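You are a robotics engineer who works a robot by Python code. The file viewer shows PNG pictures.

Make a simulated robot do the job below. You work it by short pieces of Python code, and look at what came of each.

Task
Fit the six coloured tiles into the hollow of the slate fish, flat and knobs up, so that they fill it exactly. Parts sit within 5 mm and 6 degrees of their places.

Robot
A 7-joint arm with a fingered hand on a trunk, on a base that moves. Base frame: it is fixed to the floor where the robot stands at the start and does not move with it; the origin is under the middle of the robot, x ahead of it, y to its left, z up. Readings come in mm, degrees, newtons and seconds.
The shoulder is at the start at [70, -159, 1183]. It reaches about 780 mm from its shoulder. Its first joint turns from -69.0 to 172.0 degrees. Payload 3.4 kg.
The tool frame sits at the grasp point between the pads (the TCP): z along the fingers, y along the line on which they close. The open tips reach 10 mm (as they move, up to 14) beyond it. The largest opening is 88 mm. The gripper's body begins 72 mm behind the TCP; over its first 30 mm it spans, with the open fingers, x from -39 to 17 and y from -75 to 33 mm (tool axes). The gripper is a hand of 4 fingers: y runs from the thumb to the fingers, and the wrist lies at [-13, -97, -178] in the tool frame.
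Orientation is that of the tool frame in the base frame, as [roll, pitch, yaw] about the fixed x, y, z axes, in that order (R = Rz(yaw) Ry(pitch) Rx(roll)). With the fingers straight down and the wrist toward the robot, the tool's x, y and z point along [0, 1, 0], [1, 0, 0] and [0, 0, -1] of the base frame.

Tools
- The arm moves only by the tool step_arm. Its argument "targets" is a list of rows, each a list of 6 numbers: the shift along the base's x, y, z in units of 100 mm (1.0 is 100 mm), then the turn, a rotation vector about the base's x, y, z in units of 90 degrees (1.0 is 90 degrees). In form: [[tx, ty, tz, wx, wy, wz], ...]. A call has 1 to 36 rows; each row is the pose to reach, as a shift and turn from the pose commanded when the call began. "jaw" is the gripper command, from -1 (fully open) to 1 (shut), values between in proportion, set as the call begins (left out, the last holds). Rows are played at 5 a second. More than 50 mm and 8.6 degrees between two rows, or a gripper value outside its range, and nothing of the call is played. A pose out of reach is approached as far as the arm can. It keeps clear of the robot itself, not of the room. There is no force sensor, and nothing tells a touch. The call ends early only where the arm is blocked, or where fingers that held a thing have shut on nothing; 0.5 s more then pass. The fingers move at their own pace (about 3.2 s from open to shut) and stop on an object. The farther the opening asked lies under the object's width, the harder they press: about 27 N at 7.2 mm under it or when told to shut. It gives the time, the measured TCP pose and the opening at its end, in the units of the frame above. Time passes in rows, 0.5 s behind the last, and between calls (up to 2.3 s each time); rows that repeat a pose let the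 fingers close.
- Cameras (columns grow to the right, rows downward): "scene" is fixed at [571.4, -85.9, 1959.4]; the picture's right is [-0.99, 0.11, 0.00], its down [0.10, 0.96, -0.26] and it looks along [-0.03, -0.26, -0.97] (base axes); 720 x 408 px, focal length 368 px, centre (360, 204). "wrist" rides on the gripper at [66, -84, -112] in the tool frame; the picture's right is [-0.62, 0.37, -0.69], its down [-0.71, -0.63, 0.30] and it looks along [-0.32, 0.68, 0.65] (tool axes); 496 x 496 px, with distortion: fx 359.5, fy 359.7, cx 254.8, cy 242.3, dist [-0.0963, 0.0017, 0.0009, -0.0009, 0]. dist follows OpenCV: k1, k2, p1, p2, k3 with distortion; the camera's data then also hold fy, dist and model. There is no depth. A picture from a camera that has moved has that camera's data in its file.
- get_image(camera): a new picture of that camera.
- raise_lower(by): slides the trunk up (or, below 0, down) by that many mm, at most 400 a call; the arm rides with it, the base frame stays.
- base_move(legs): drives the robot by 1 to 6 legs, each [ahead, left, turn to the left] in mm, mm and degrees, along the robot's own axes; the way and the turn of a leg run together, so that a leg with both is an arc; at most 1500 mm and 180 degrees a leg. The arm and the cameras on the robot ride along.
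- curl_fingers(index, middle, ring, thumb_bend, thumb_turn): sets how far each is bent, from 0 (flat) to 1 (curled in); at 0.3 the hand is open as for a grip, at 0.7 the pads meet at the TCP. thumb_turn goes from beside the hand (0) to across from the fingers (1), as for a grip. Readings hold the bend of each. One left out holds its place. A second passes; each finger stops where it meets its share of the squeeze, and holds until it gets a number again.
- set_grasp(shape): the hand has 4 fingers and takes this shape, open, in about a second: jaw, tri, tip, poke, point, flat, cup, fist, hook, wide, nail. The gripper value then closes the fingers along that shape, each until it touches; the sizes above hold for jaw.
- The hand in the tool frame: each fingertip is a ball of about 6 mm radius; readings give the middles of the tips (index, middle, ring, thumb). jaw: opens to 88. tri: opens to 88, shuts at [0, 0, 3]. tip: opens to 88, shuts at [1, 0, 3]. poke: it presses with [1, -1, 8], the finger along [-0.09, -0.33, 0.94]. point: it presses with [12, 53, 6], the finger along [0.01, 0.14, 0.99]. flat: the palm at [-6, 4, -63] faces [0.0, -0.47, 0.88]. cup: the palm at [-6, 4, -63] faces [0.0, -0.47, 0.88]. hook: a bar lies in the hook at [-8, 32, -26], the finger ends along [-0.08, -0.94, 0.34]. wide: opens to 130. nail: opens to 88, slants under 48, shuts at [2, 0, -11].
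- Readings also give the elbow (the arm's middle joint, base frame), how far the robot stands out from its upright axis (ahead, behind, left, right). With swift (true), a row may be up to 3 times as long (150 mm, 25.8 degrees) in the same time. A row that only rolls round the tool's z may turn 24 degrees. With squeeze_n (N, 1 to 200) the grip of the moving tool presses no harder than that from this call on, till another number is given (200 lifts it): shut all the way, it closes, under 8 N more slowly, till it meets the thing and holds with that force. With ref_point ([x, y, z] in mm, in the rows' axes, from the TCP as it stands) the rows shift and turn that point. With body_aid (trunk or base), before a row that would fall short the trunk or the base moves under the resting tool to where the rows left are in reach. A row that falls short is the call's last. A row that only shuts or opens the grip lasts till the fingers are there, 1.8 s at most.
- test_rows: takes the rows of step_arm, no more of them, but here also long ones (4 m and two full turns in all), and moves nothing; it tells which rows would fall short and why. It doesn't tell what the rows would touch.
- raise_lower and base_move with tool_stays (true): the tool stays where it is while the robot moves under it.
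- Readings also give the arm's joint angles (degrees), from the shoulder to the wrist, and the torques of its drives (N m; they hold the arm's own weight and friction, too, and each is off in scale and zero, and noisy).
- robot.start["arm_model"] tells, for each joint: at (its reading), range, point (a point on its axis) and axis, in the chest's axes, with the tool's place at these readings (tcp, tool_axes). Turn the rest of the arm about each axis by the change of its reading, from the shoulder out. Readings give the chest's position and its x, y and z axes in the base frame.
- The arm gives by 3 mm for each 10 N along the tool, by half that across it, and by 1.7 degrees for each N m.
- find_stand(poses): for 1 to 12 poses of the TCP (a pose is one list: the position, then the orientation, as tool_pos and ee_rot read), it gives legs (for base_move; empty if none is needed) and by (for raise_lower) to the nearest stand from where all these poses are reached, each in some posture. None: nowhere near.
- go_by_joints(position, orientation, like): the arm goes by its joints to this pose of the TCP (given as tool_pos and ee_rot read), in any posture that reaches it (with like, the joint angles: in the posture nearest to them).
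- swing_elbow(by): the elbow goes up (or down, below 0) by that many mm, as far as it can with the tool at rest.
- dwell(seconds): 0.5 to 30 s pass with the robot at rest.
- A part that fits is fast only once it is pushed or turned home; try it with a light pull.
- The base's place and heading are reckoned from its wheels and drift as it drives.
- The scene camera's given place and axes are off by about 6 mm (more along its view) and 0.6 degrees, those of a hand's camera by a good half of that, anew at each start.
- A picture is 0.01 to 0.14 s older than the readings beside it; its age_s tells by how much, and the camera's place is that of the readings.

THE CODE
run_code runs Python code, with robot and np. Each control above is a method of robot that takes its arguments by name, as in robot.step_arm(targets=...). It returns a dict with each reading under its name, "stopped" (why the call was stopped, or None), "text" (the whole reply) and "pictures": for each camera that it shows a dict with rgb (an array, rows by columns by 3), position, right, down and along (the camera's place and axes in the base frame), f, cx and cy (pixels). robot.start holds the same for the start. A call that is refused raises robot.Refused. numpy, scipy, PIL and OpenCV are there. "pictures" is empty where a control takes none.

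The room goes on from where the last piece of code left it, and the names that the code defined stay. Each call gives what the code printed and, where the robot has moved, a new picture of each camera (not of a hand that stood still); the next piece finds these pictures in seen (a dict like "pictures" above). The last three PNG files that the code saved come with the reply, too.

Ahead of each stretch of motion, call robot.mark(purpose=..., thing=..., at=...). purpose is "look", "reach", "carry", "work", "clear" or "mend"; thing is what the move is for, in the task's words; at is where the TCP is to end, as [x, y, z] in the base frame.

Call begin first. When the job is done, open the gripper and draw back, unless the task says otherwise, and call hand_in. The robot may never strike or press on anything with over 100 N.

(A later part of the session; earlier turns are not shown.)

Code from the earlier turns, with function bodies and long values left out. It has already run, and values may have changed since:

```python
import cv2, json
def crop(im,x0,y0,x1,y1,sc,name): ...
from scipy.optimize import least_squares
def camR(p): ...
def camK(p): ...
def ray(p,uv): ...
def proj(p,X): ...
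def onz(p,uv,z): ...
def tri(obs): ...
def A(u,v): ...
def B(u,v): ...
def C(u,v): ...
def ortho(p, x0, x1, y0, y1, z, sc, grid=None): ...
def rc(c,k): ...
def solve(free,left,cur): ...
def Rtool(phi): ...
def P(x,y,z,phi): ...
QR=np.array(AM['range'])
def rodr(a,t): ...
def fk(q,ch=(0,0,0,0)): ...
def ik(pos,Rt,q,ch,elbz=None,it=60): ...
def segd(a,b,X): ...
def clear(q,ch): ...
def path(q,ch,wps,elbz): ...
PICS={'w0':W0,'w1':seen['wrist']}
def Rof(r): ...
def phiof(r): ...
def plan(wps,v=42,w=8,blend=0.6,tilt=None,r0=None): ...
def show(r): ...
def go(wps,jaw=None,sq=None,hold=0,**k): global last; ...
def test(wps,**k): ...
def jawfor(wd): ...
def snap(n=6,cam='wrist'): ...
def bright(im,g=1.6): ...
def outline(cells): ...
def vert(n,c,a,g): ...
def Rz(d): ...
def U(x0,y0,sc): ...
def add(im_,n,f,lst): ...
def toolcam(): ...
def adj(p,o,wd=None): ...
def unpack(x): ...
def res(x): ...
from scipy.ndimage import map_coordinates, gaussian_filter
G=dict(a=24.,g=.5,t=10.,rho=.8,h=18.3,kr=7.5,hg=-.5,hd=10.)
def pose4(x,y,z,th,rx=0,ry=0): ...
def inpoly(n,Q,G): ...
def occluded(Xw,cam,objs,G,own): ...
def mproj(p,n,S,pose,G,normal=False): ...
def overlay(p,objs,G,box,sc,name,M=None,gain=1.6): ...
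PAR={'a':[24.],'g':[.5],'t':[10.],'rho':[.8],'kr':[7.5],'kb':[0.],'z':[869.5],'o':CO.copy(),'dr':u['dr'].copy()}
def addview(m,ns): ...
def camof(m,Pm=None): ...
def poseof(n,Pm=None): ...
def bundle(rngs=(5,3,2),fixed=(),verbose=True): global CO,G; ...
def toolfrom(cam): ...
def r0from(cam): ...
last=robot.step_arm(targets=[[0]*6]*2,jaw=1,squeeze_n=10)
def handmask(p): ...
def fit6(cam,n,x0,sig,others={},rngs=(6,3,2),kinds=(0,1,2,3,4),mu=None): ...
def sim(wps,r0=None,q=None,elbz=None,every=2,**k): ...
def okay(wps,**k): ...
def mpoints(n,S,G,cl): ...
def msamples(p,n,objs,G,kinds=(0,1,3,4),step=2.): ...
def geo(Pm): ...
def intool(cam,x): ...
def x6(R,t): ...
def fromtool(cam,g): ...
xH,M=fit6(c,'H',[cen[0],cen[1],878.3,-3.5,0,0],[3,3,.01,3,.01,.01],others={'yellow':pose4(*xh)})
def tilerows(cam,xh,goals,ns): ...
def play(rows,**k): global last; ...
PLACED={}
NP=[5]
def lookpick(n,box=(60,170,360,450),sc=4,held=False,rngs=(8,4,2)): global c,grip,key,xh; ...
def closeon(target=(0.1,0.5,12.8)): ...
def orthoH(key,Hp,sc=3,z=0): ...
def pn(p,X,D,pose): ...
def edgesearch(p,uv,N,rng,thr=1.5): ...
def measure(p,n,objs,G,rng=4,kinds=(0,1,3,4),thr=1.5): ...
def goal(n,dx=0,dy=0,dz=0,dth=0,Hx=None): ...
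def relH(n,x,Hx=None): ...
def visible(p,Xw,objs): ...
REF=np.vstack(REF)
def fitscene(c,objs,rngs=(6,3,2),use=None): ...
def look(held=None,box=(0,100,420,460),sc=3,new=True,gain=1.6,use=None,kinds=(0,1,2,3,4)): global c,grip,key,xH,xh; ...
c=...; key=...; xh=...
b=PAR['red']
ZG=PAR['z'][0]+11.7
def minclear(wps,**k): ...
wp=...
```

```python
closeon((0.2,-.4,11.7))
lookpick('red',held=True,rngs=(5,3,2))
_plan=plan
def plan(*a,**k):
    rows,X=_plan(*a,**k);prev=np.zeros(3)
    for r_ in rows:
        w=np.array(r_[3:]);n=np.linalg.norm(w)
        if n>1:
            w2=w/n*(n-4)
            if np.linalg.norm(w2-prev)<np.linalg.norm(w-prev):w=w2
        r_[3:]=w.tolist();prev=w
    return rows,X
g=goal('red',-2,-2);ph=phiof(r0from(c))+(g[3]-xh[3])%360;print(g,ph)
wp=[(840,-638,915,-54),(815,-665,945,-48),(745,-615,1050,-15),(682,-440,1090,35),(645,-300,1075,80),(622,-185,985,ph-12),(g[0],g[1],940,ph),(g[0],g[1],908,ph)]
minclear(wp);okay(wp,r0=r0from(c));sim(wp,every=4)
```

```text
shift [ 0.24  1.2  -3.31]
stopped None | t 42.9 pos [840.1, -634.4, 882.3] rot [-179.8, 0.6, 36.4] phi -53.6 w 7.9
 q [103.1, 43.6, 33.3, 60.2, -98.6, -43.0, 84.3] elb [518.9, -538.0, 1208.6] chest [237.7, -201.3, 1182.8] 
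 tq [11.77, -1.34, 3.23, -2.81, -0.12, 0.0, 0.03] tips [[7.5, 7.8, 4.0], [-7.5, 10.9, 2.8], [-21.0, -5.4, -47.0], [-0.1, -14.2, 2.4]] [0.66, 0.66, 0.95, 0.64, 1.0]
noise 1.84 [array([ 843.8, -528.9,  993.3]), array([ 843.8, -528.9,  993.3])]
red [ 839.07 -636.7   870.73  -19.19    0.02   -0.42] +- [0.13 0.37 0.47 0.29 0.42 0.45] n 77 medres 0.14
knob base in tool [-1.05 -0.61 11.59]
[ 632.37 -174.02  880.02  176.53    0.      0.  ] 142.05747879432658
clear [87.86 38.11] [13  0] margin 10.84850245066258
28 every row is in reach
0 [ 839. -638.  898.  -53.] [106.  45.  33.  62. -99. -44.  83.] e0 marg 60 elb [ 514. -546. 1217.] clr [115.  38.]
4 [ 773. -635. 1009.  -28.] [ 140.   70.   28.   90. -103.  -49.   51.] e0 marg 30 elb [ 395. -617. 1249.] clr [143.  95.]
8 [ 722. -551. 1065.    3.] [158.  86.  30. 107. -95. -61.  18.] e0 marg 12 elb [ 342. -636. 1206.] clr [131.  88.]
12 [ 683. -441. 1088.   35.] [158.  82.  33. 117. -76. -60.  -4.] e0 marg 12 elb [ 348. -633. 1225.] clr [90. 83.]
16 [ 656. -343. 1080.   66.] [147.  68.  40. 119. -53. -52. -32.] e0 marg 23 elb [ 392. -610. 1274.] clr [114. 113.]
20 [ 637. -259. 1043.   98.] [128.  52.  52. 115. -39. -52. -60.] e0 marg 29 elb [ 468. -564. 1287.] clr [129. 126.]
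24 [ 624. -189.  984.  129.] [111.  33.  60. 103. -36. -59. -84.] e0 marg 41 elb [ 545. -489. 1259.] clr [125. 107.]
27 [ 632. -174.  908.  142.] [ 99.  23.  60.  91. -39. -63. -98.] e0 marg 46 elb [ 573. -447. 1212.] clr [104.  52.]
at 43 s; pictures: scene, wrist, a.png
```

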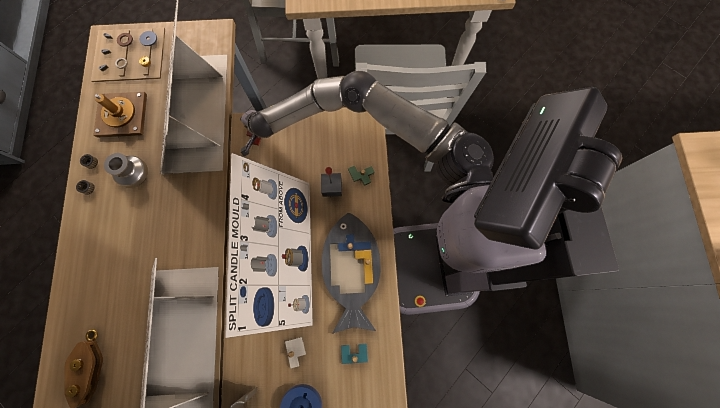

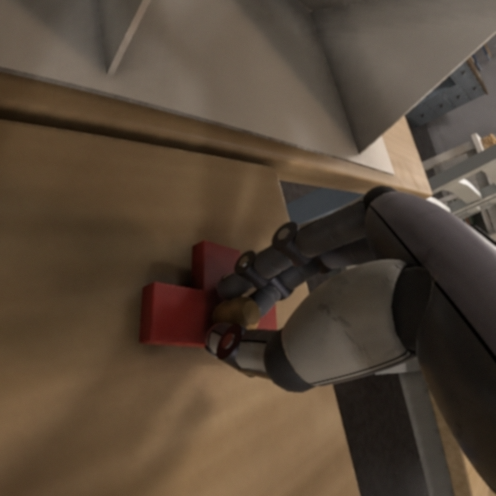

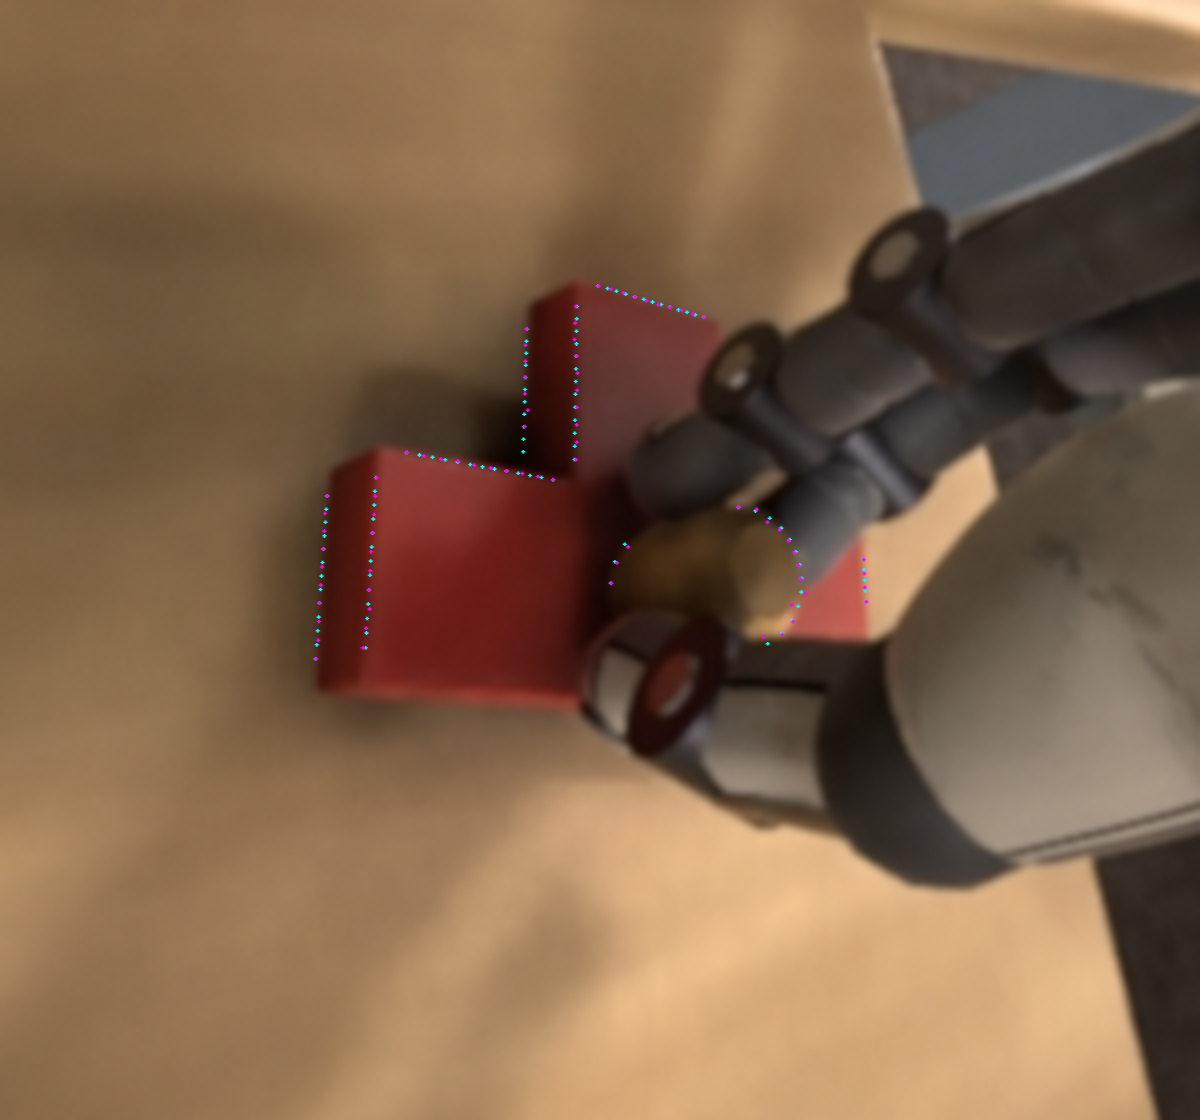

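```python
robot.mark(purpose='carry',thing='red tile',at=[634.5,-172,892])
go(wp,r0=r0from(c))
look('red',box=(0,100,400,460),sc=3.2)
```

```text
stopped None | t 49.2 pos [631.5, -170.7, 907.1] rot [-179.9, 0.1, -128.1] phi 141.9 w 0.7
 q [97.5, 23.7, 62.3, 91.1, -41.8, -63.3, -96.4] elb [570.3, -446.8, 1204.2] chest [237.7, -199.6, 1183.4] 
 tq [11.19, -0.59, 5.29, -0.16, 0.46, 0.02, 0.02] tips [[5.7, -3.8, 0.7], [-7.0, 9.8, 4.0], [-22.5, -4.3, -54.7], [-1.5, -11.3, 2.4]] [0.72, 0.65, 1.0, 0.66, 1.0]
noise 2.53 [array([ 656.8, -274.9, 1019. ]), array([ 656.8, -274.9, 1019. ])]
H [ 584.04 -193.    878.31   -3.55   -0.02   -0.14] +- [0.06 0.06 0.14 0.06 0.07 0.1 ] n 360 medres 0.20
red [ 631.39 -170.64  896.15  177.48    0.03    2.41] +- [0.2  0.31 0.37 0.48 0.63 0.64] n 41 medres 0.61
   HELD rel [-2.15  1.21 15.74  1.03 -0.11  2.55] in tool [-0.64 -0.84 11.73]
yellow [ 535.46 -189.54  880.19  -93.61   -0.02   -0.13] +- [0.12 0.11 0.1  0.17 0.09 0.1 ] n 120 medres 0.12
   rel yellow [-0.63  0.44 -0.   -0.06 -0.    0.01]
blue [ 580.84 -241.34  880.31  176.66   -0.02   -0.17] +- [0.15 0.06 0.1  0.12 0.1  0.09] n 77 medres 0.19
   rel blue [-0.19 -0.38 -0.01  0.22  0.01 -0.03]
at 49 s; pictures: scene, wrist, a.png
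```

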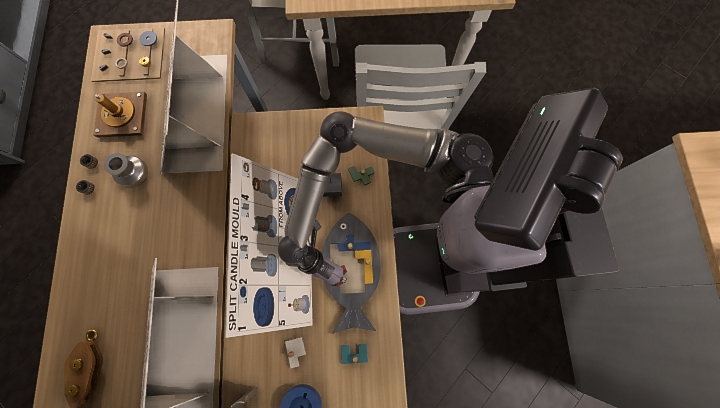

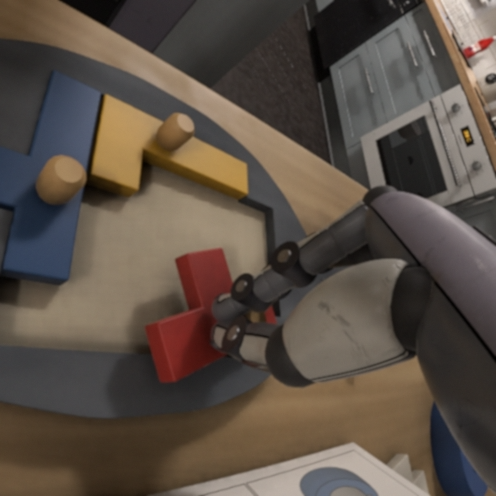

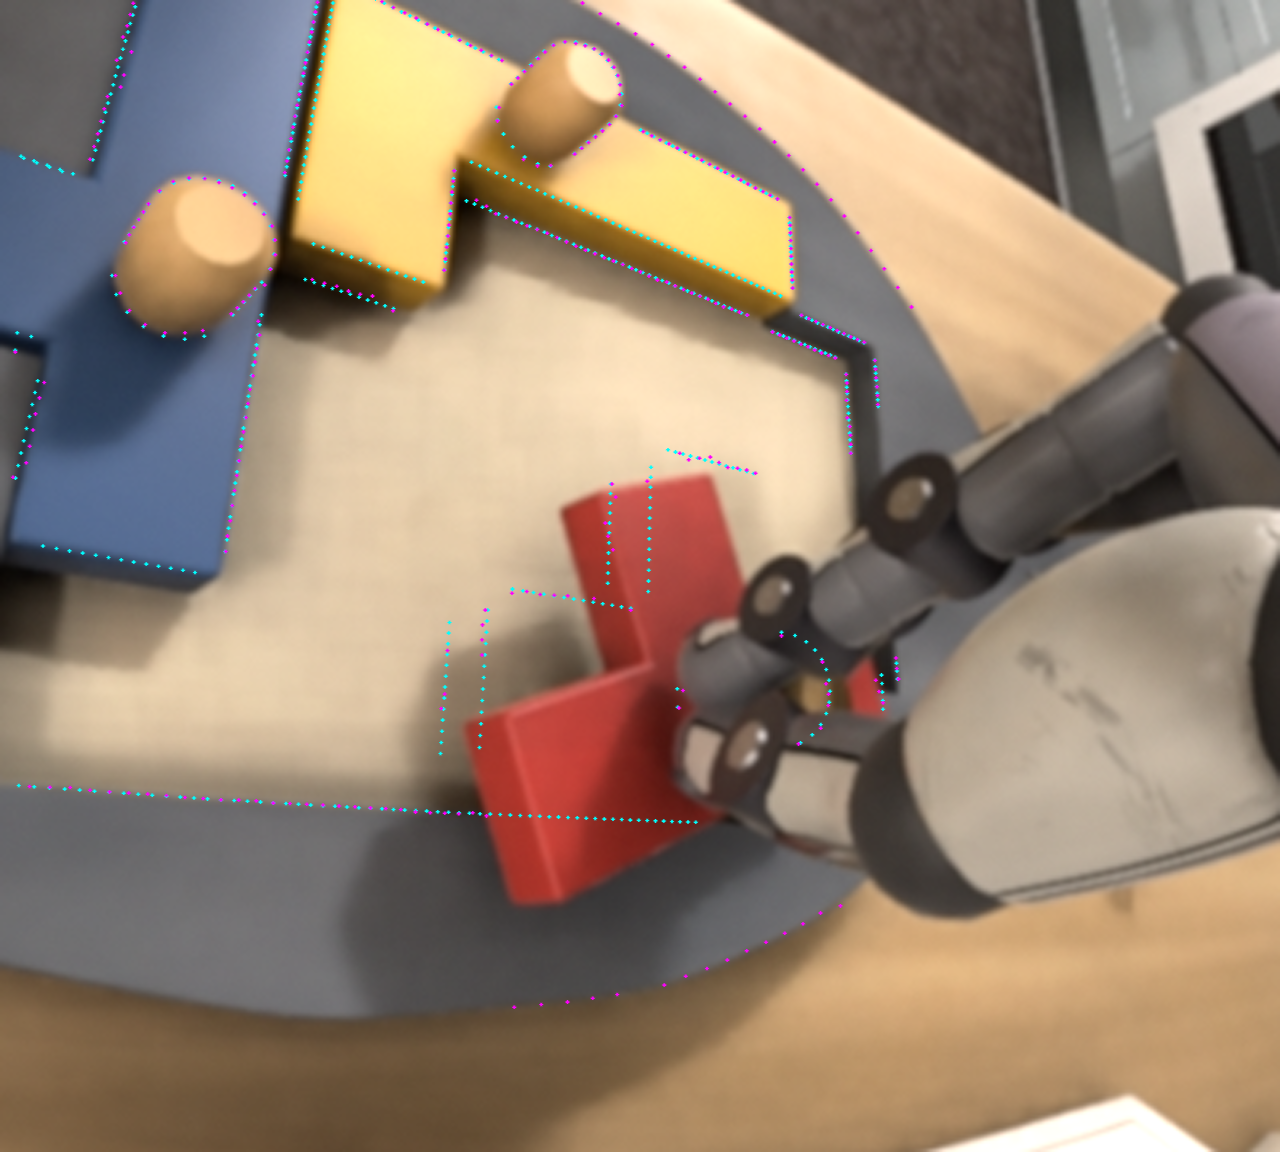

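```python
uu=U(0,100,3.2)
co_=[((1.5,.5),0,(603,488)),((1.5,-.5),0,(711,473)),((.5,.5),0,(652,664)),((.5,1.5),0,(506,711)),((-.5,1.5),0,(560,900)),((1.5,.5),1,(560,511)),((.5,1.5),1,(465,722)),((-.5,1.5),1,(513,905))]
def cornerfit(c,n,co_,uu,x0):
    L=np.array([np.r_[vert(n,a_,G['a'],G['g']),-G['t']*l] for a_,l,_ in co_]);uv=np.array([uu(*q) for _,_,q in co_])
    so=least_squares(lambda x:(proj(c,L@pose4(*x)[0].T+x[:3])-uv).ravel(),x0);print(so.x,np.abs(so.fun).max());return so.x
xh=cornerfit(c,'red',co_,uu,xh+[0,0,0,25,0,0]);grip=intool(c,xh)
m=PICS[key]['mask'];cv2.fillPoly(m,[np.array([(208,300),(228,288),(235,270),(268,262),(280,238),(310,240),(320,275),(275,305),(268,322),(215,330)],np.int32)],1);PICS[key]['held']=None;MASKR=m.copy()
look('red',box=(100,200,330,410),sc=5.5,new=False)
p_=snap(2);print(np.abs(p_['rgbf']-PICS[key]['rgbf'])[240:390,140:280].mean())
```

```text
[ 634.24 -167.26  896.3   197.8    -4.37   -0.7 ] 1.2970536644121182
H [ 584.03 -193.    878.31   -3.55   -0.02   -0.14] +- [0.07 0.06 0.14 0.06 0.07 0.1 ] n 358 medres 0.20
red [ 634.09 -167.59  896.42 -161.78   -5.01   -0.49] +- [0.14 0.27 0.39 0.42 0.4  0.62] n 70 medres 0.20
   HELD rel [ 0.37  4.42 16.   21.78 -4.95 -0.66] in tool [-4.71 -1.1  11.46]
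yellow [ 535.46 -189.54  880.19  -93.61   -0.02   -0.13] +- [0.12 0.11 0.1  0.17 0.09 0.1 ] n 120 medres 0.12
   rel yellow [-0.63  0.44 -0.   -0.06 -0.    0.01]
blue [ 580.84 -241.34  880.31  176.66   -0.02   -0.17] +- [0.15 0.06 0.1  0.12 0.1  0.09] n 77 medres 0.19
   rel blue [-0.19 -0.38 -0.01  0.22  0.01 -0.03]
noise 2.35 [array([ 656.8, -274.9, 1019. ]), array([ 656.8, -274.9, 1019. ])]
2.625622
at 49 s; pictures: a.png
```

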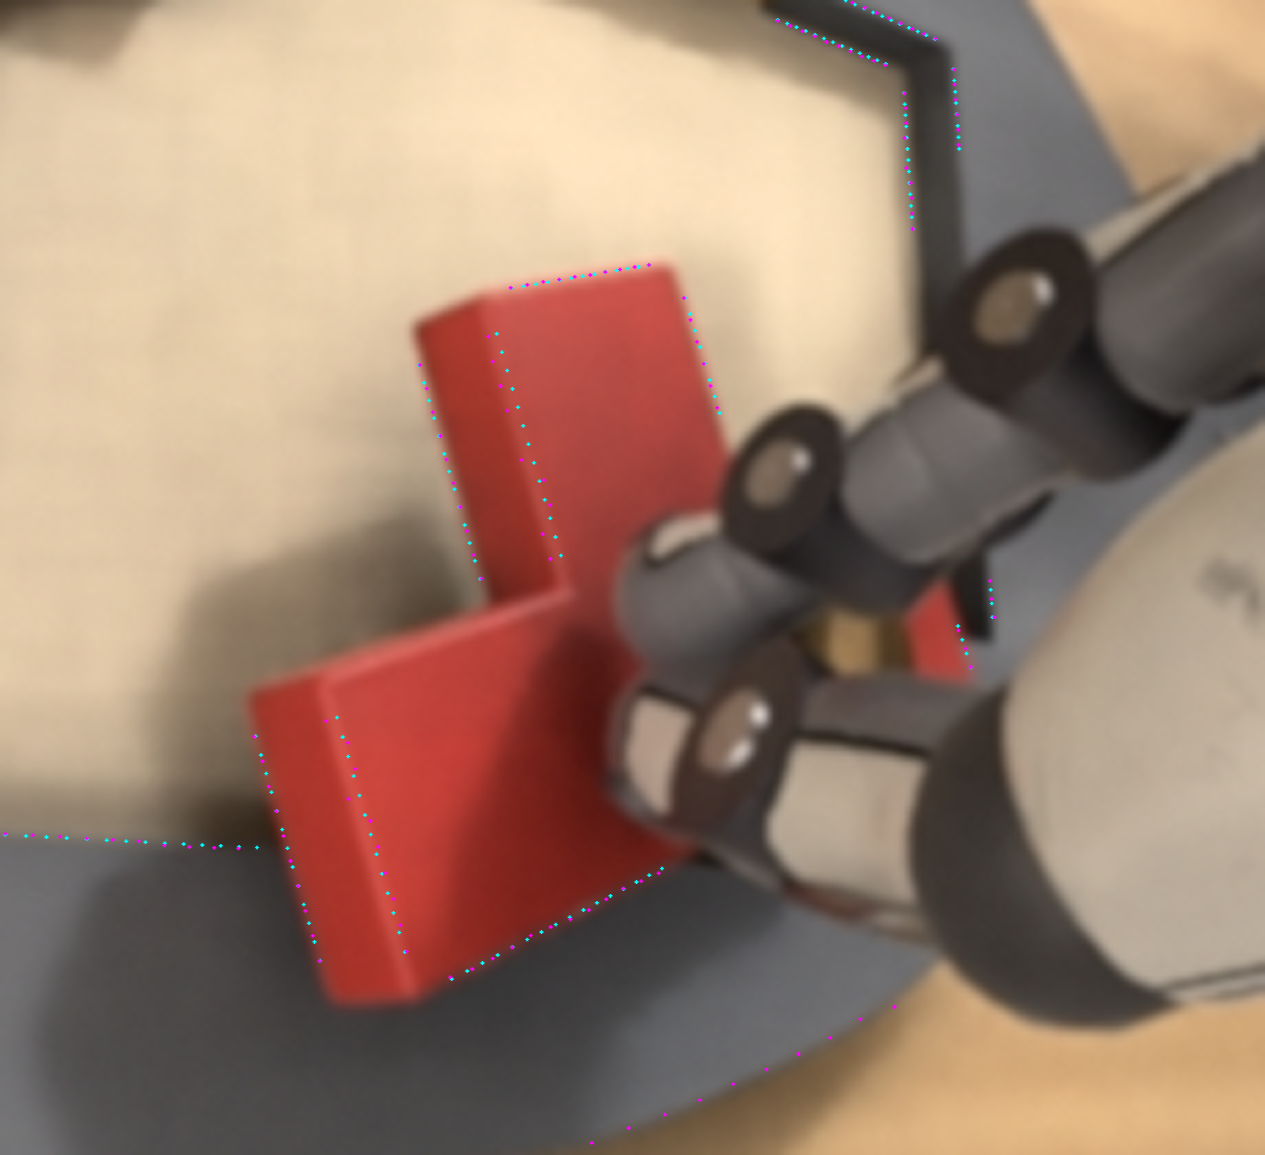

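```python
_hm=handmask
def handmask(p):
    m=_hm(p)
    if p['tips'][0][1]<3:m|=MASKR
    return m
def look(held=None,box=(0,100,420,460),sc=3,new=True,gain=1.6,use=None,kinds=(0,1,2,3,4),rngs=(5,3,2)):
    global c,xh,xH,grip,key
    if new:
        NP[0]+=1;key='w%d'%NP[0];PICS[key]=p=snap();p['mask']=handmask(p);p['held']=held if p['tips'][0][1]>=3 else None
    p=PICS[key];c=camof(key);objs={}
    if held:xh=fromtool(c,grip);objs[held]=pose4(*xh)
    xH,objs,Ms=fitscene(c,objs,use=use)
    if held:
        xh,M=fit6(c,held,xh,[.7,.7,.5,2,1.5,1.5],others=objs,rngs=rngs,kinds=kinds);Ms.append(M);objs[held]=pose4(*xh);grip=intool(c,xh)
        print('   HELD rel',relH(held,xh,xH),'in tool',grip[1])
    p['rel']={}
    import io,contextlib
    for n,v in PLACED.items():
        try:
            with contextlib.redirect_stdout(io.StringIO()): x,M=fit6(c,n,goal(n,*v[:4],Hx=xH),[1,1,.1,2,.1,.1],others=objs,rngs=(4,2),kinds=(0,1,3,4))
            p['rel'][n]=relH(n,x,xH);print('   rel',n,p['rel'][n][[0,1,3]],'n',len(M[0]))
            if use is not None and n not in use:Ms.append(M);objs[n]=pose4(*x)
        except Exception as e:print(n,'not seen',e)
    p['objs']=objs;overlay(c,objs,G,box,sc,'a.png',Ms,gain)
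play(tilerows(c,xh,[goal('red',-3,-3,14,Hx=xH),goal('red',-2.5,-2.5,3,Hx=xH)],[4,3]))
look('red',box=(60,160,340,430),sc=4.5)
```

```text
shift [ -4.42  -6.07 -13.3 ] turn [  5.04  -0.61 -21.75]
stopped None | t 51.1 pos [627.3, -177.8, 894.7] rot [176.5, 3.6, -149.8] phi 120.4 w 0.7
 q [98.3, 33.7, 58.3, 102.3, -42.5, -43.4, -84.6] elb [552.6, -494.2, 1204.2] chest [237.7, -199.8, 1183.4] 
 tq [10.21, -0.68, 5.57, -0.54, 0.46, 0.15, 0.05] tips [[5.3, -3.0, 1.8], [-5.9, 9.8, 4.1], [-22.5, -4.3, -54.7], [0.9, -11.0, 2.9]] [0.72, 0.66, 1.0, 0.66, 1.0]
noise 4.73 [array([ 610.7, -292.3,  997.5]), array([ 610.7, -292.3,  997.5])]
H [ 584.01 -192.58  879.28   -3.52    0.05   -0.06] +- [0.04 0.06 0.07 0.04 0.05 0.07] n 400 medres 0.25
red [ 631.16 -174.81  884.65  173.67    0.72    1.72] +- [0.1  0.32 0.37 0.42 0.51 0.6 ] n 68 medres 0.11
   HELD rel [-2.09 -3.4   3.31 -2.81  0.55  1.82] in tool [-3.93 -1.21 11.58]
   rel yellow [-0.61  0.42  0.07] n 112
   rel blue [-0.16 -0.4   0.23] n 81
at 51 s; pictures: scene, wrist, a.png
```

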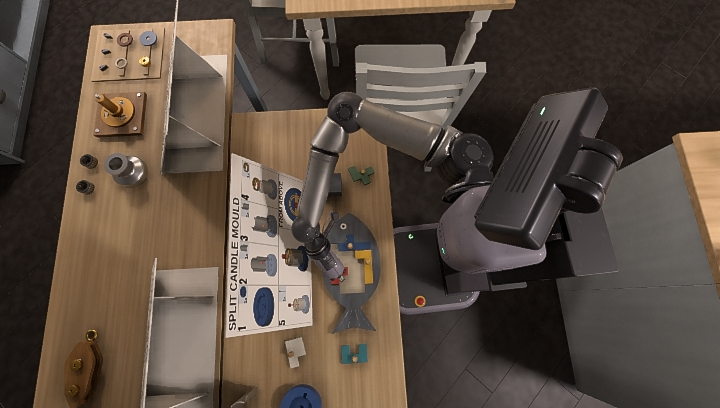

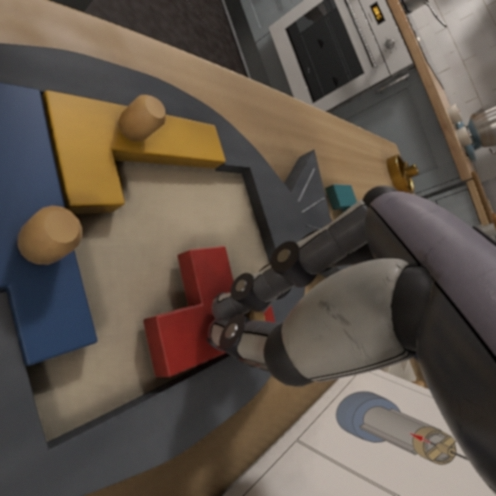

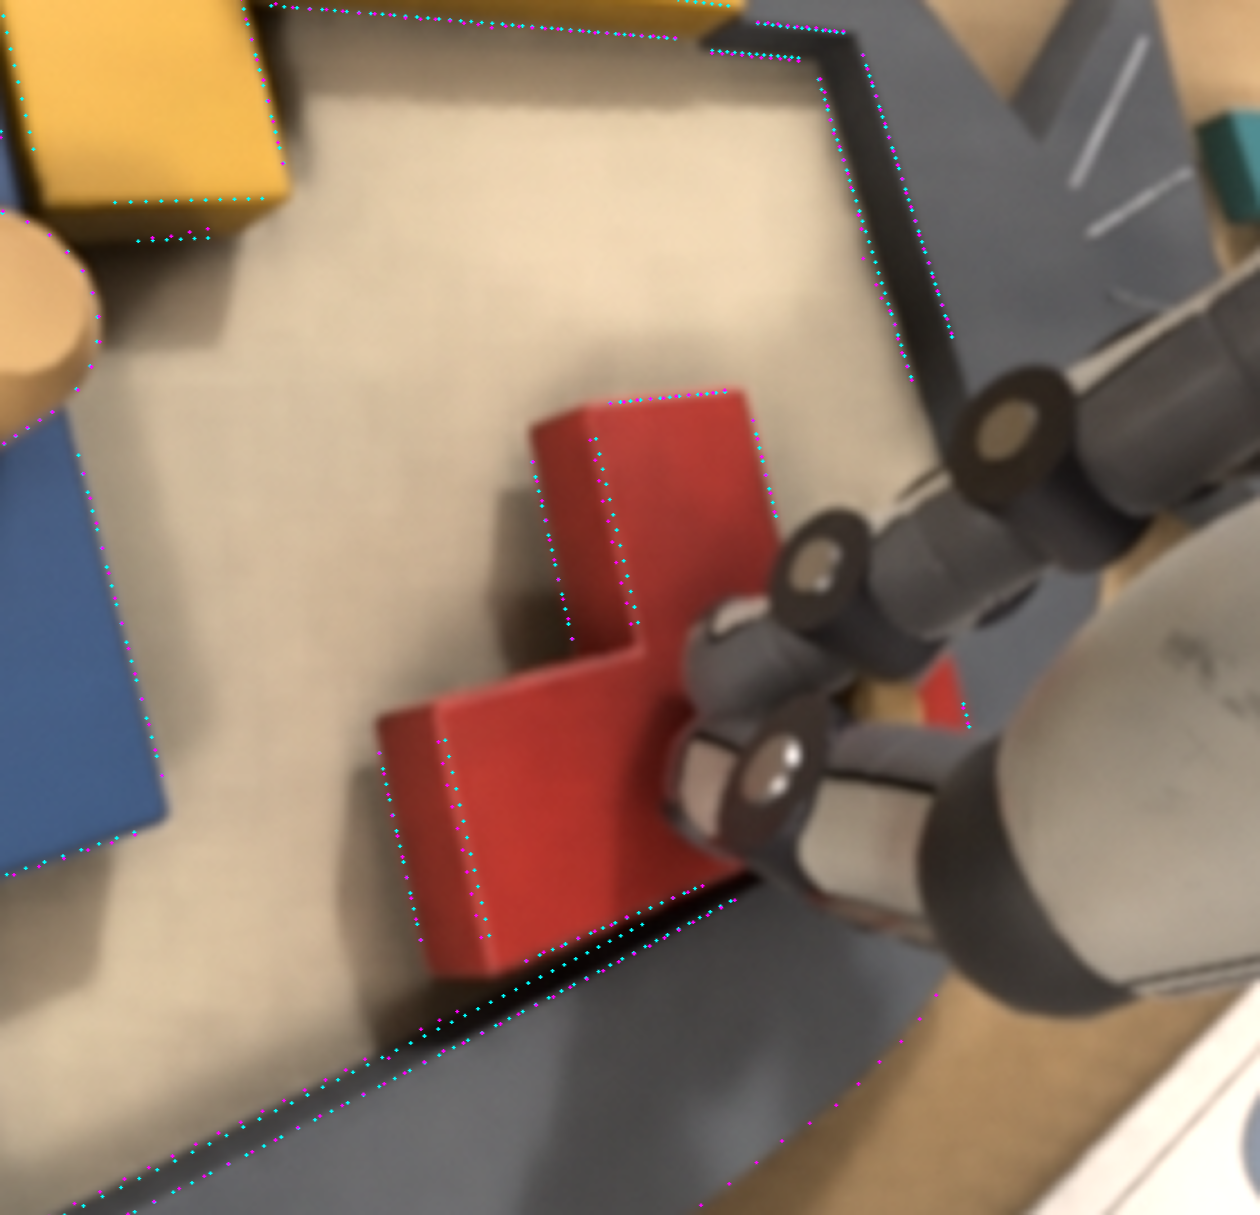

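```python
play(tilerows(c,xh,[goal('red',.9,.7,0.3,Hx=xH)],[3]))
look('red',box=(60,160,340,430),sc=4.5)
```

```text
shift [ 2.98  3.82 -3.12] turn [-0.62 -1.8   2.8 ]
stopped None | t 52.4 pos [629.5, -172.9, 891.5] rot [177.9, 5.0, -147.1] phi 123.1 w 0.7
 q [98.1, 32.2, 58.3, 101.4, -43.5, -43.8, -86.2] elb [556.0, -485.0, 1203.4] chest [237.3, -199.9, 1183.4] 
 tq [10.89, -0.41, 5.57, -1.05, 0.41, 0.34, -0.01] tips [[5.3, -3.0, 1.8], [-8.8, 10.3, 4.4], [-22.5, -4.3, -54.7], [0.9, -11.0, 2.9]] [0.72, 0.66, 1.0, 0.66, 1.0]
noise 3.65 [array([ 614. , -289.4,  995. ]), array([ 614. , -289.4,  995. ])]
H [ 583.78 -194.07  880.35   -3.12   -0.42    0.05] +- [0.06 0.07 0.1  0.05 0.05 0.1 ] n 324 medres 0.28
red [ 632.81 -172.04  881.69  175.17    0.17    2.05] +- [0.11 0.32 0.37 0.45 0.51 0.63] n 71 medres 0.20
   HELD rel [-0.31  0.62 -0.45 -1.71  0.48  2.02] in tool [-3.89 -1.26 11.67]
   rel yellow [-0.73  0.37  0.03] n 109
   rel blue [-0.15 -0.44 -0.21] n 58
at 52 s; pictures: scene, wrist, a.png
```

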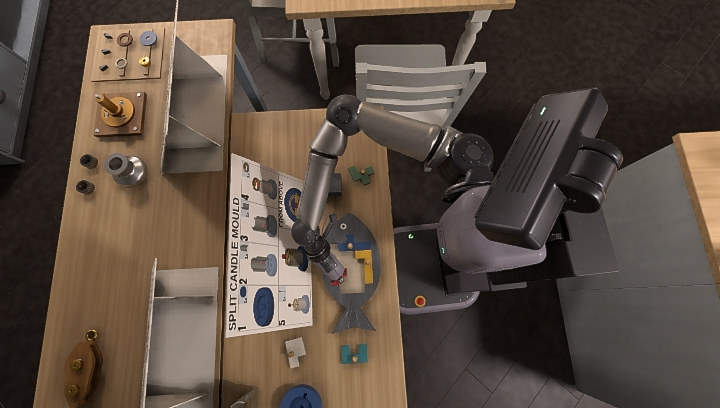

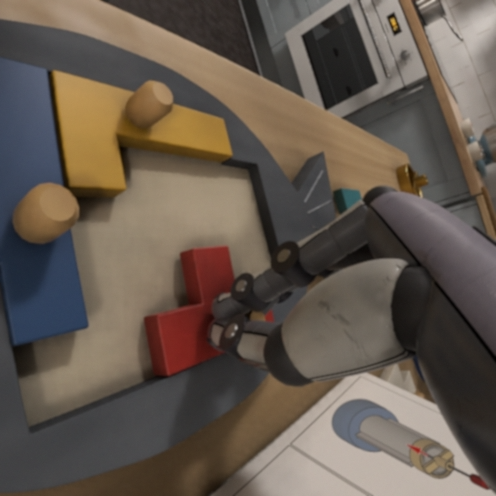

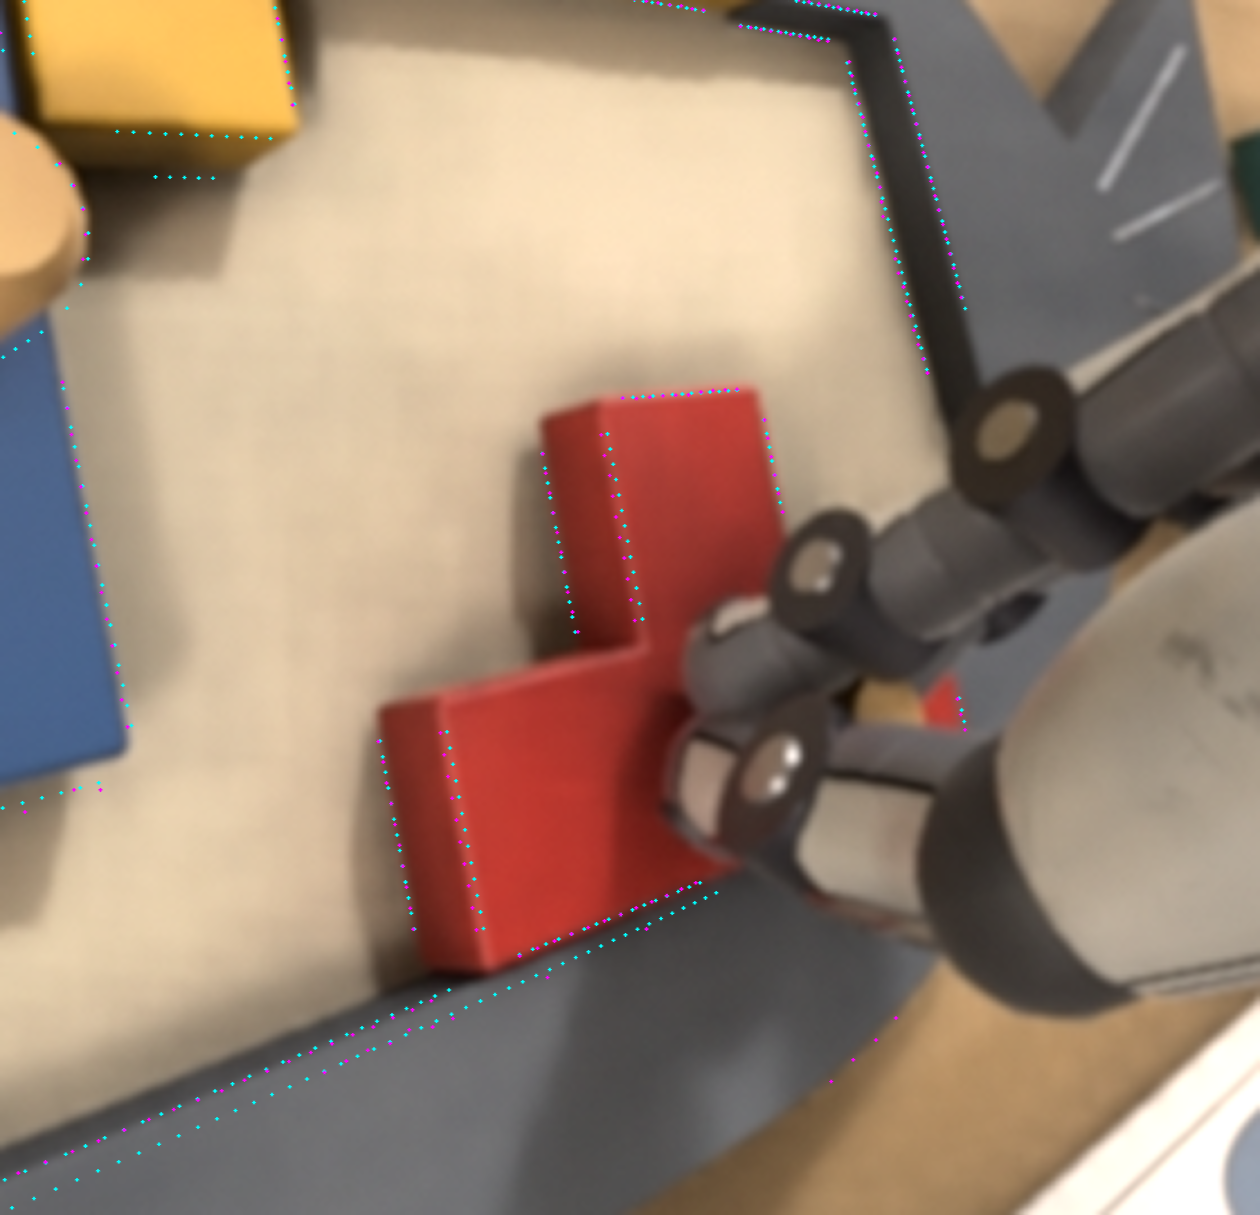

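```python
def fitscene(c,objs,rngs=(3,2),use=None):
    h=PAR['H'];mu=np.array([h[0],h[1],h[3],h[2],0,0]);x=mu.copy();use=list(PLACED) if use is None else use
    def ob(x):
        o=dict(objs);o['H']=pose4(*x);o.update({n:pose4(*goal(n,*v[:4],Hx=x)) for n,v in PLACED.items()});return o
    # coarse search of the shift on edge strength
    o=ob(x);XW=[];NN=[]
    for n in ['H']+use:
        S=msamples(c,n,o,G,(0,1,2,3,4))
        if len(S):
            R,t=o[n];XW.append(mpoints(n,S,G,(c['position']-t)@R)[0]@R.T+t);NN.append(mproj(c,n,S,o[n],G,True)[1])
    R,t=o['H'];X,D,sg=REF[:,:3],REF[:,3:6],REF[:,6:7];o_=sg*np.c_[D[:,1],-D[:,0],0*D[:,0]]
    ok=visible(c,X@R.T+t,o)&((sg[:,0]==0)|((((c['position']-t)@R-X)*o_).sum(1)<-10));XR,DR=X[ok],D[ok]
    XW=np.vstack(XW+[XR@R.T+t]);NN=np.vstack(NN+[pn(c,XR,DR,(R,t))[1]])
    gx=gaussian_filter(c['rgbf'],(1,1,0),order=(0,1,0));gy=gaussian_filter(c['rgbf'],(1,1,0),order=(1,0,0));best=(-1,None);gr_=np.arange(-3.5,3.6,.5)
    for d in np.array(np.meshgrid(gr_,gr_,gr_)).reshape(3,-1).T:
        uv=np.clip(np.round(proj(c,XW+d)),0,495).astype(int)
        e=np.linalg.norm(gx[uv[:,1],uv[:,0]]*NN[:,:1]+gy[uv[:,1],uv[:,0]]*NN[:,1:],axis=1);sc=np.sqrt(e).sum()
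        if sc>best[0]:best=(sc,d)
    x[:3]+=best[1]
    for rng in rngs:
        o=ob(x);Ms={n:measure(c,n,o,G,rng) for n in ['H']+use};R,t=o['H']
        uv,N=pn(c,XR,DR,(R,t));e,k2=edgesearch(c,uv,N,rng,4);X,e,N=XR[k2],e[k2],N[k2]
        def raw(x):
            o=ob(x);R,t=o['H']
            return np.concatenate([((mproj(c,n,S,o[n],G)-uv_)*N_).sum(1) for n,(S,uv_,N_) in Ms.items() if len(S)]+[((proj(c,X@R.T+t)-e)*N).sum(1)])
        def rs(x):
            r_=raw(x)/(.4 if rng<3 else .8);return np.r_[np.sign(r_)*np.sqrt(np.log1p(r_**2))*.5,(x-mu)/[1.5,1.5,1.5,.25,.2,.2]]
        so=least_squares(rs,x);x=so.x
    print('H',x,'+-',np.sqrt(np.diag(np.linalg.inv(so.jac.T@so.jac))),'n',len(so.fun),'medres %.2f'%np.median(np.abs(raw(x))))
    return x,ob(x),list(Ms.values())+[(None,e)]
look('red',box=(60,160,340,430),sc=4.5,new=False,kinds=(0,1,3,4))
```

```text
H [ 582.65 -193.23  879.02   -3.6     0.02   -0.06] +- [0.04 0.06 0.07 0.04 0.05 0.07] n 377 medres 0.21
red [ 632.8  -172.    881.58  175.27    0.09    2.41] +- [0.11 0.32 0.37 0.45 0.45 0.61] n 50 medres 0.09
   HELD rel [ 0.65  0.31  0.5  -1.13 -0.09  2.47] in tool [-3.9  -1.22 11.78]
   rel yellow [-0.62  0.44  0.01] n 111
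   rel blue [-0.18 -0.41  0.2 ] n 81
at 52 s; pictures: a.png
```

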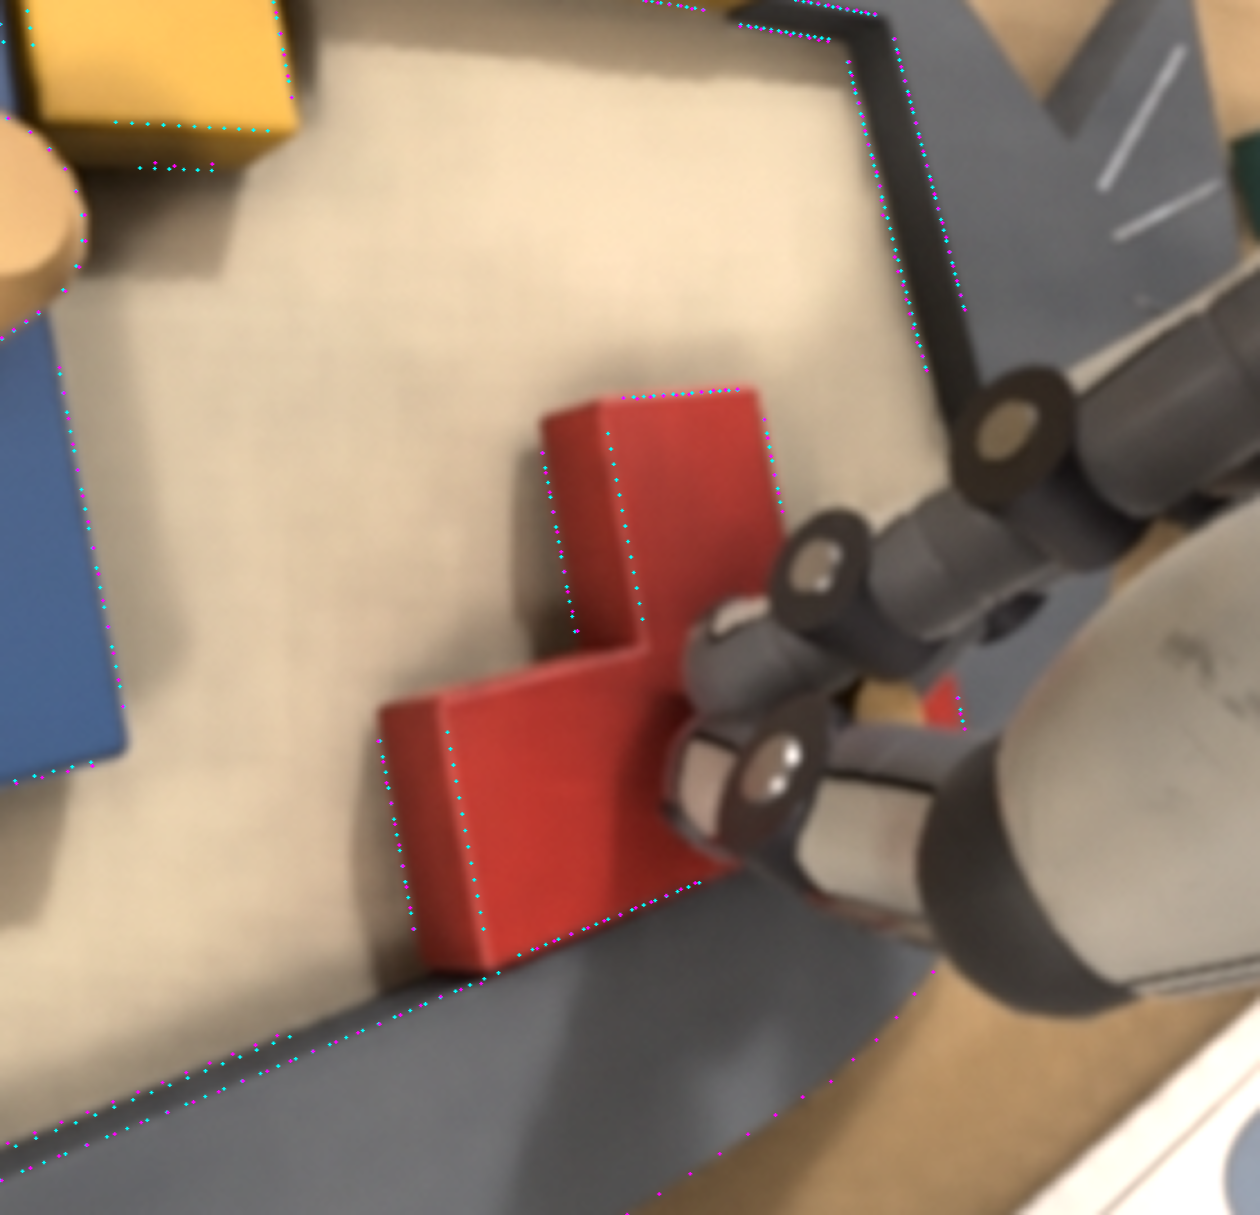

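```python
robot.mark(purpose='clear',thing='red tile',at=last['tool_pos'])
g=xh+[.35,.1,-.2,.9,0,-.8]
play(tilerows(c,xh,[g],[1]))
play([[0]*6],jaw=jawfor(32))
PLACED['red']=np.array([.6,.4,0,-.3])
look(None,box=(60,160,340,430),sc=4.5,use=['yellow','blue'])
```

```text
shift [ 0.22  0.02 -0.27] turn [ 0.03 -0.8   0.9 ]
stopped None | t 53.0 pos [631.3, -174.8, 890.7] rot [178.2, 5.6, -146.1] phi 124.1 w 0.7
 q [98.2, 32.1, 58.3, 101.5, -44.0, -43.7, -86.9] elb [560.1, -486.5, 1203.1] chest [236.6, -200.6, 1182.7] 
 tq [10.87, -0.45, 5.25, -0.95, 0.12, 0.56, -0.05] tips [[5.3, -3.0, 1.8], [-8.8, 10.3, 4.4], [-22.5, -4.3, -54.7], [0.9, -11.0, 2.9]] [0.72, 0.66, 1.0, 0.66, 1.0]
stopped None | t 54.4 pos [632.6, -173.5, 889.7] rot [178.4, 5.7, -146.1] phi 124.1 w 32.3
 q [98.1, 32.0, 58.2, 101.4, -44.1, -43.7, -87.0] elb [560.1, -486.5, 1203.1] chest [237.7, -200.5, 1183.2] 
 tq [10.84, -0.24, 5.61, 0.14, 0.48, 0.08, 0.03] tips [[7.3, 22.9, 2.8], [-8.0, 22.1, 3.3], [-20.6, -6.2, -47.2], [0.4, -22.5, 3.1]] [0.55, 0.55, 0.95, 0.57, 1.0]
noise 2.4 [array([ 616.6, -289.4,  991.7]), array([ 616.6, -289.4,  991.7])]
H [ 583.83 -193.07  877.61   -3.54    0.09   -0.15] +- [0.04 0.06 0.07 0.04 0.05 0.07] n 341 medres 0.20
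   rel yellow [-0.62  0.46  0.01] n 110
   rel blue [-0.22 -0.41  0.19] n 73
   rel red [ 0.67  1.   -0.2 ] n 88
at 54 s; pictures: scene, wrist, a.png
```

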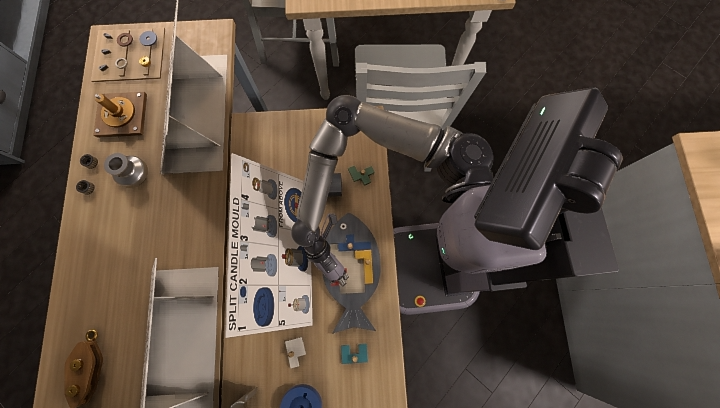

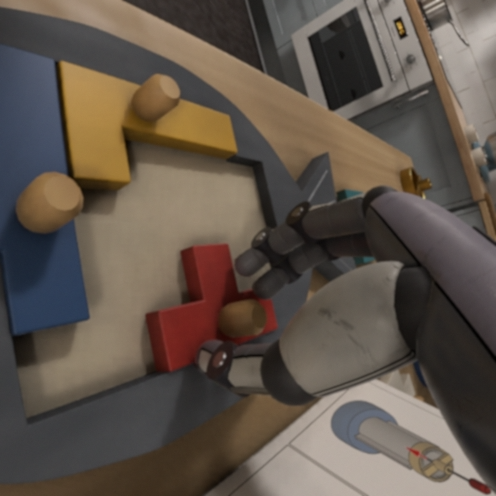

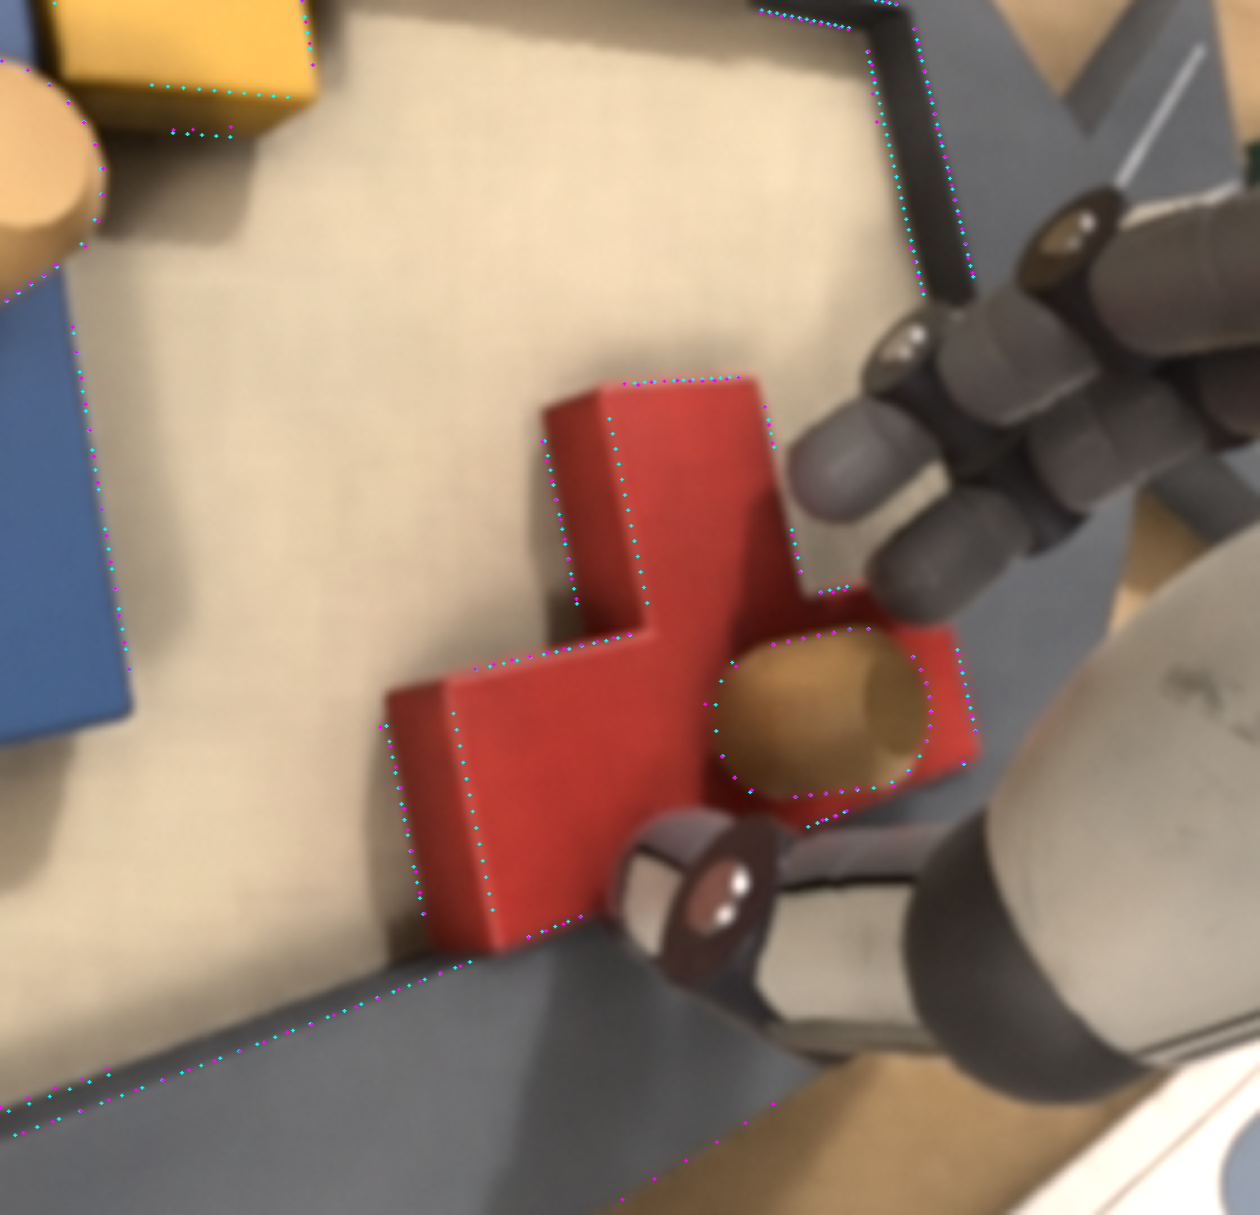

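```python
PLACED['red']=np.array([.67,.9,0,-.2]);PLACED['yellow']=np.array([-.61,.42,0,.04]);PLACED['blue']=np.array([-.2,-.4,0,.2])
b=PAR['green']
wp=[(632,-173,935,124),(545,-270,945,118),(512,-370,938,114),(b[0],b[1],935,118),(b[0],b[1],ZG+2.5,118)]
sim(wp,every=1,v=36);okay(wp,v=36)
```

```text
0 [ 632. -174.  904.  124.] [100.  29.  58.  98. -42. -50. -83.] e0 marg 46 elb [ 562. -472. 1215.] clr [92. 66.]
1 [ 625. -181.  929.  124.] [104.  32.  58. 103. -41. -51. -81.] e0 marg 41 elb [ 554. -484. 1231.] clr [105.  85.]
2 [ 603. -206.  938.  122.] [108.  38.  56. 111. -43. -49. -79.] e0 marg 33 elb [ 535. -513. 1241.] clr [ 88. 108.]
3 [ 580. -232.  941.  120.] [112.  45.  53. 119. -46. -47. -77.] e0 marg 25 elb [ 511. -541. 1246.] clr [ 75. 129.]
4 [ 557. -258.  943.  119.] [115.  53.  49. 125. -49. -48. -76.] e0 marg 19 elb [ 483. -568. 1247.] clr [ 73. 148.]
5 [ 540. -289.  943.  117.] [119.  62.  44. 130. -52. -50. -76.] e0 marg 14 elb [ 448. -594. 1240.] clr [ 66. 162.]
6 [ 528. -321.  941.  116.] [123.  71.  40. 132. -56. -55. -78.] e0 marg 12 elb [ 409. -616. 1224.] clr [ 50. 170.]
7 [ 518. -355.  939.  115.] [127.  82.  37. 133. -60. -63. -80.] e0 marg 11 elb [ 366. -632. 1200.] clr [ 39. 176.]
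8 [ 514. -389.  937.  115.] [130.  91.  36. 130. -62. -72. -84.] e0 marg 14 elb [ 331. -637. 1175.] clr [ 32. 177.]
9 [ 516. -424.  936.  116.] [131.  96.  37. 126. -63. -80. -90.] e0 marg 18 elb [ 312. -637. 1159.] clr [ 30. 173.]
10 [ 519. -457.  926.  118.] [130.  98.  37. 121. -64. -85. -97.] e0 marg 23 elb [ 303. -636. 1152.] clr [ 36. 165.]
11 [ 520. -464.  899.  118.] [ 128.   97.   33.  118.  -65.  -80. -101.] e0 marg 26 elb [ 309. -637. 1156.] clr [ 39. 152.]
12 [ 520. -465.  885.  118.] [ 127.   95.   31.  117.  -65.  -77. -103.] e0 marg 27 elb [ 315. -637. 1160.] clr [ 39. 145.]
13 every row is in reach
at 54 s; pictures: scene, wrist
```

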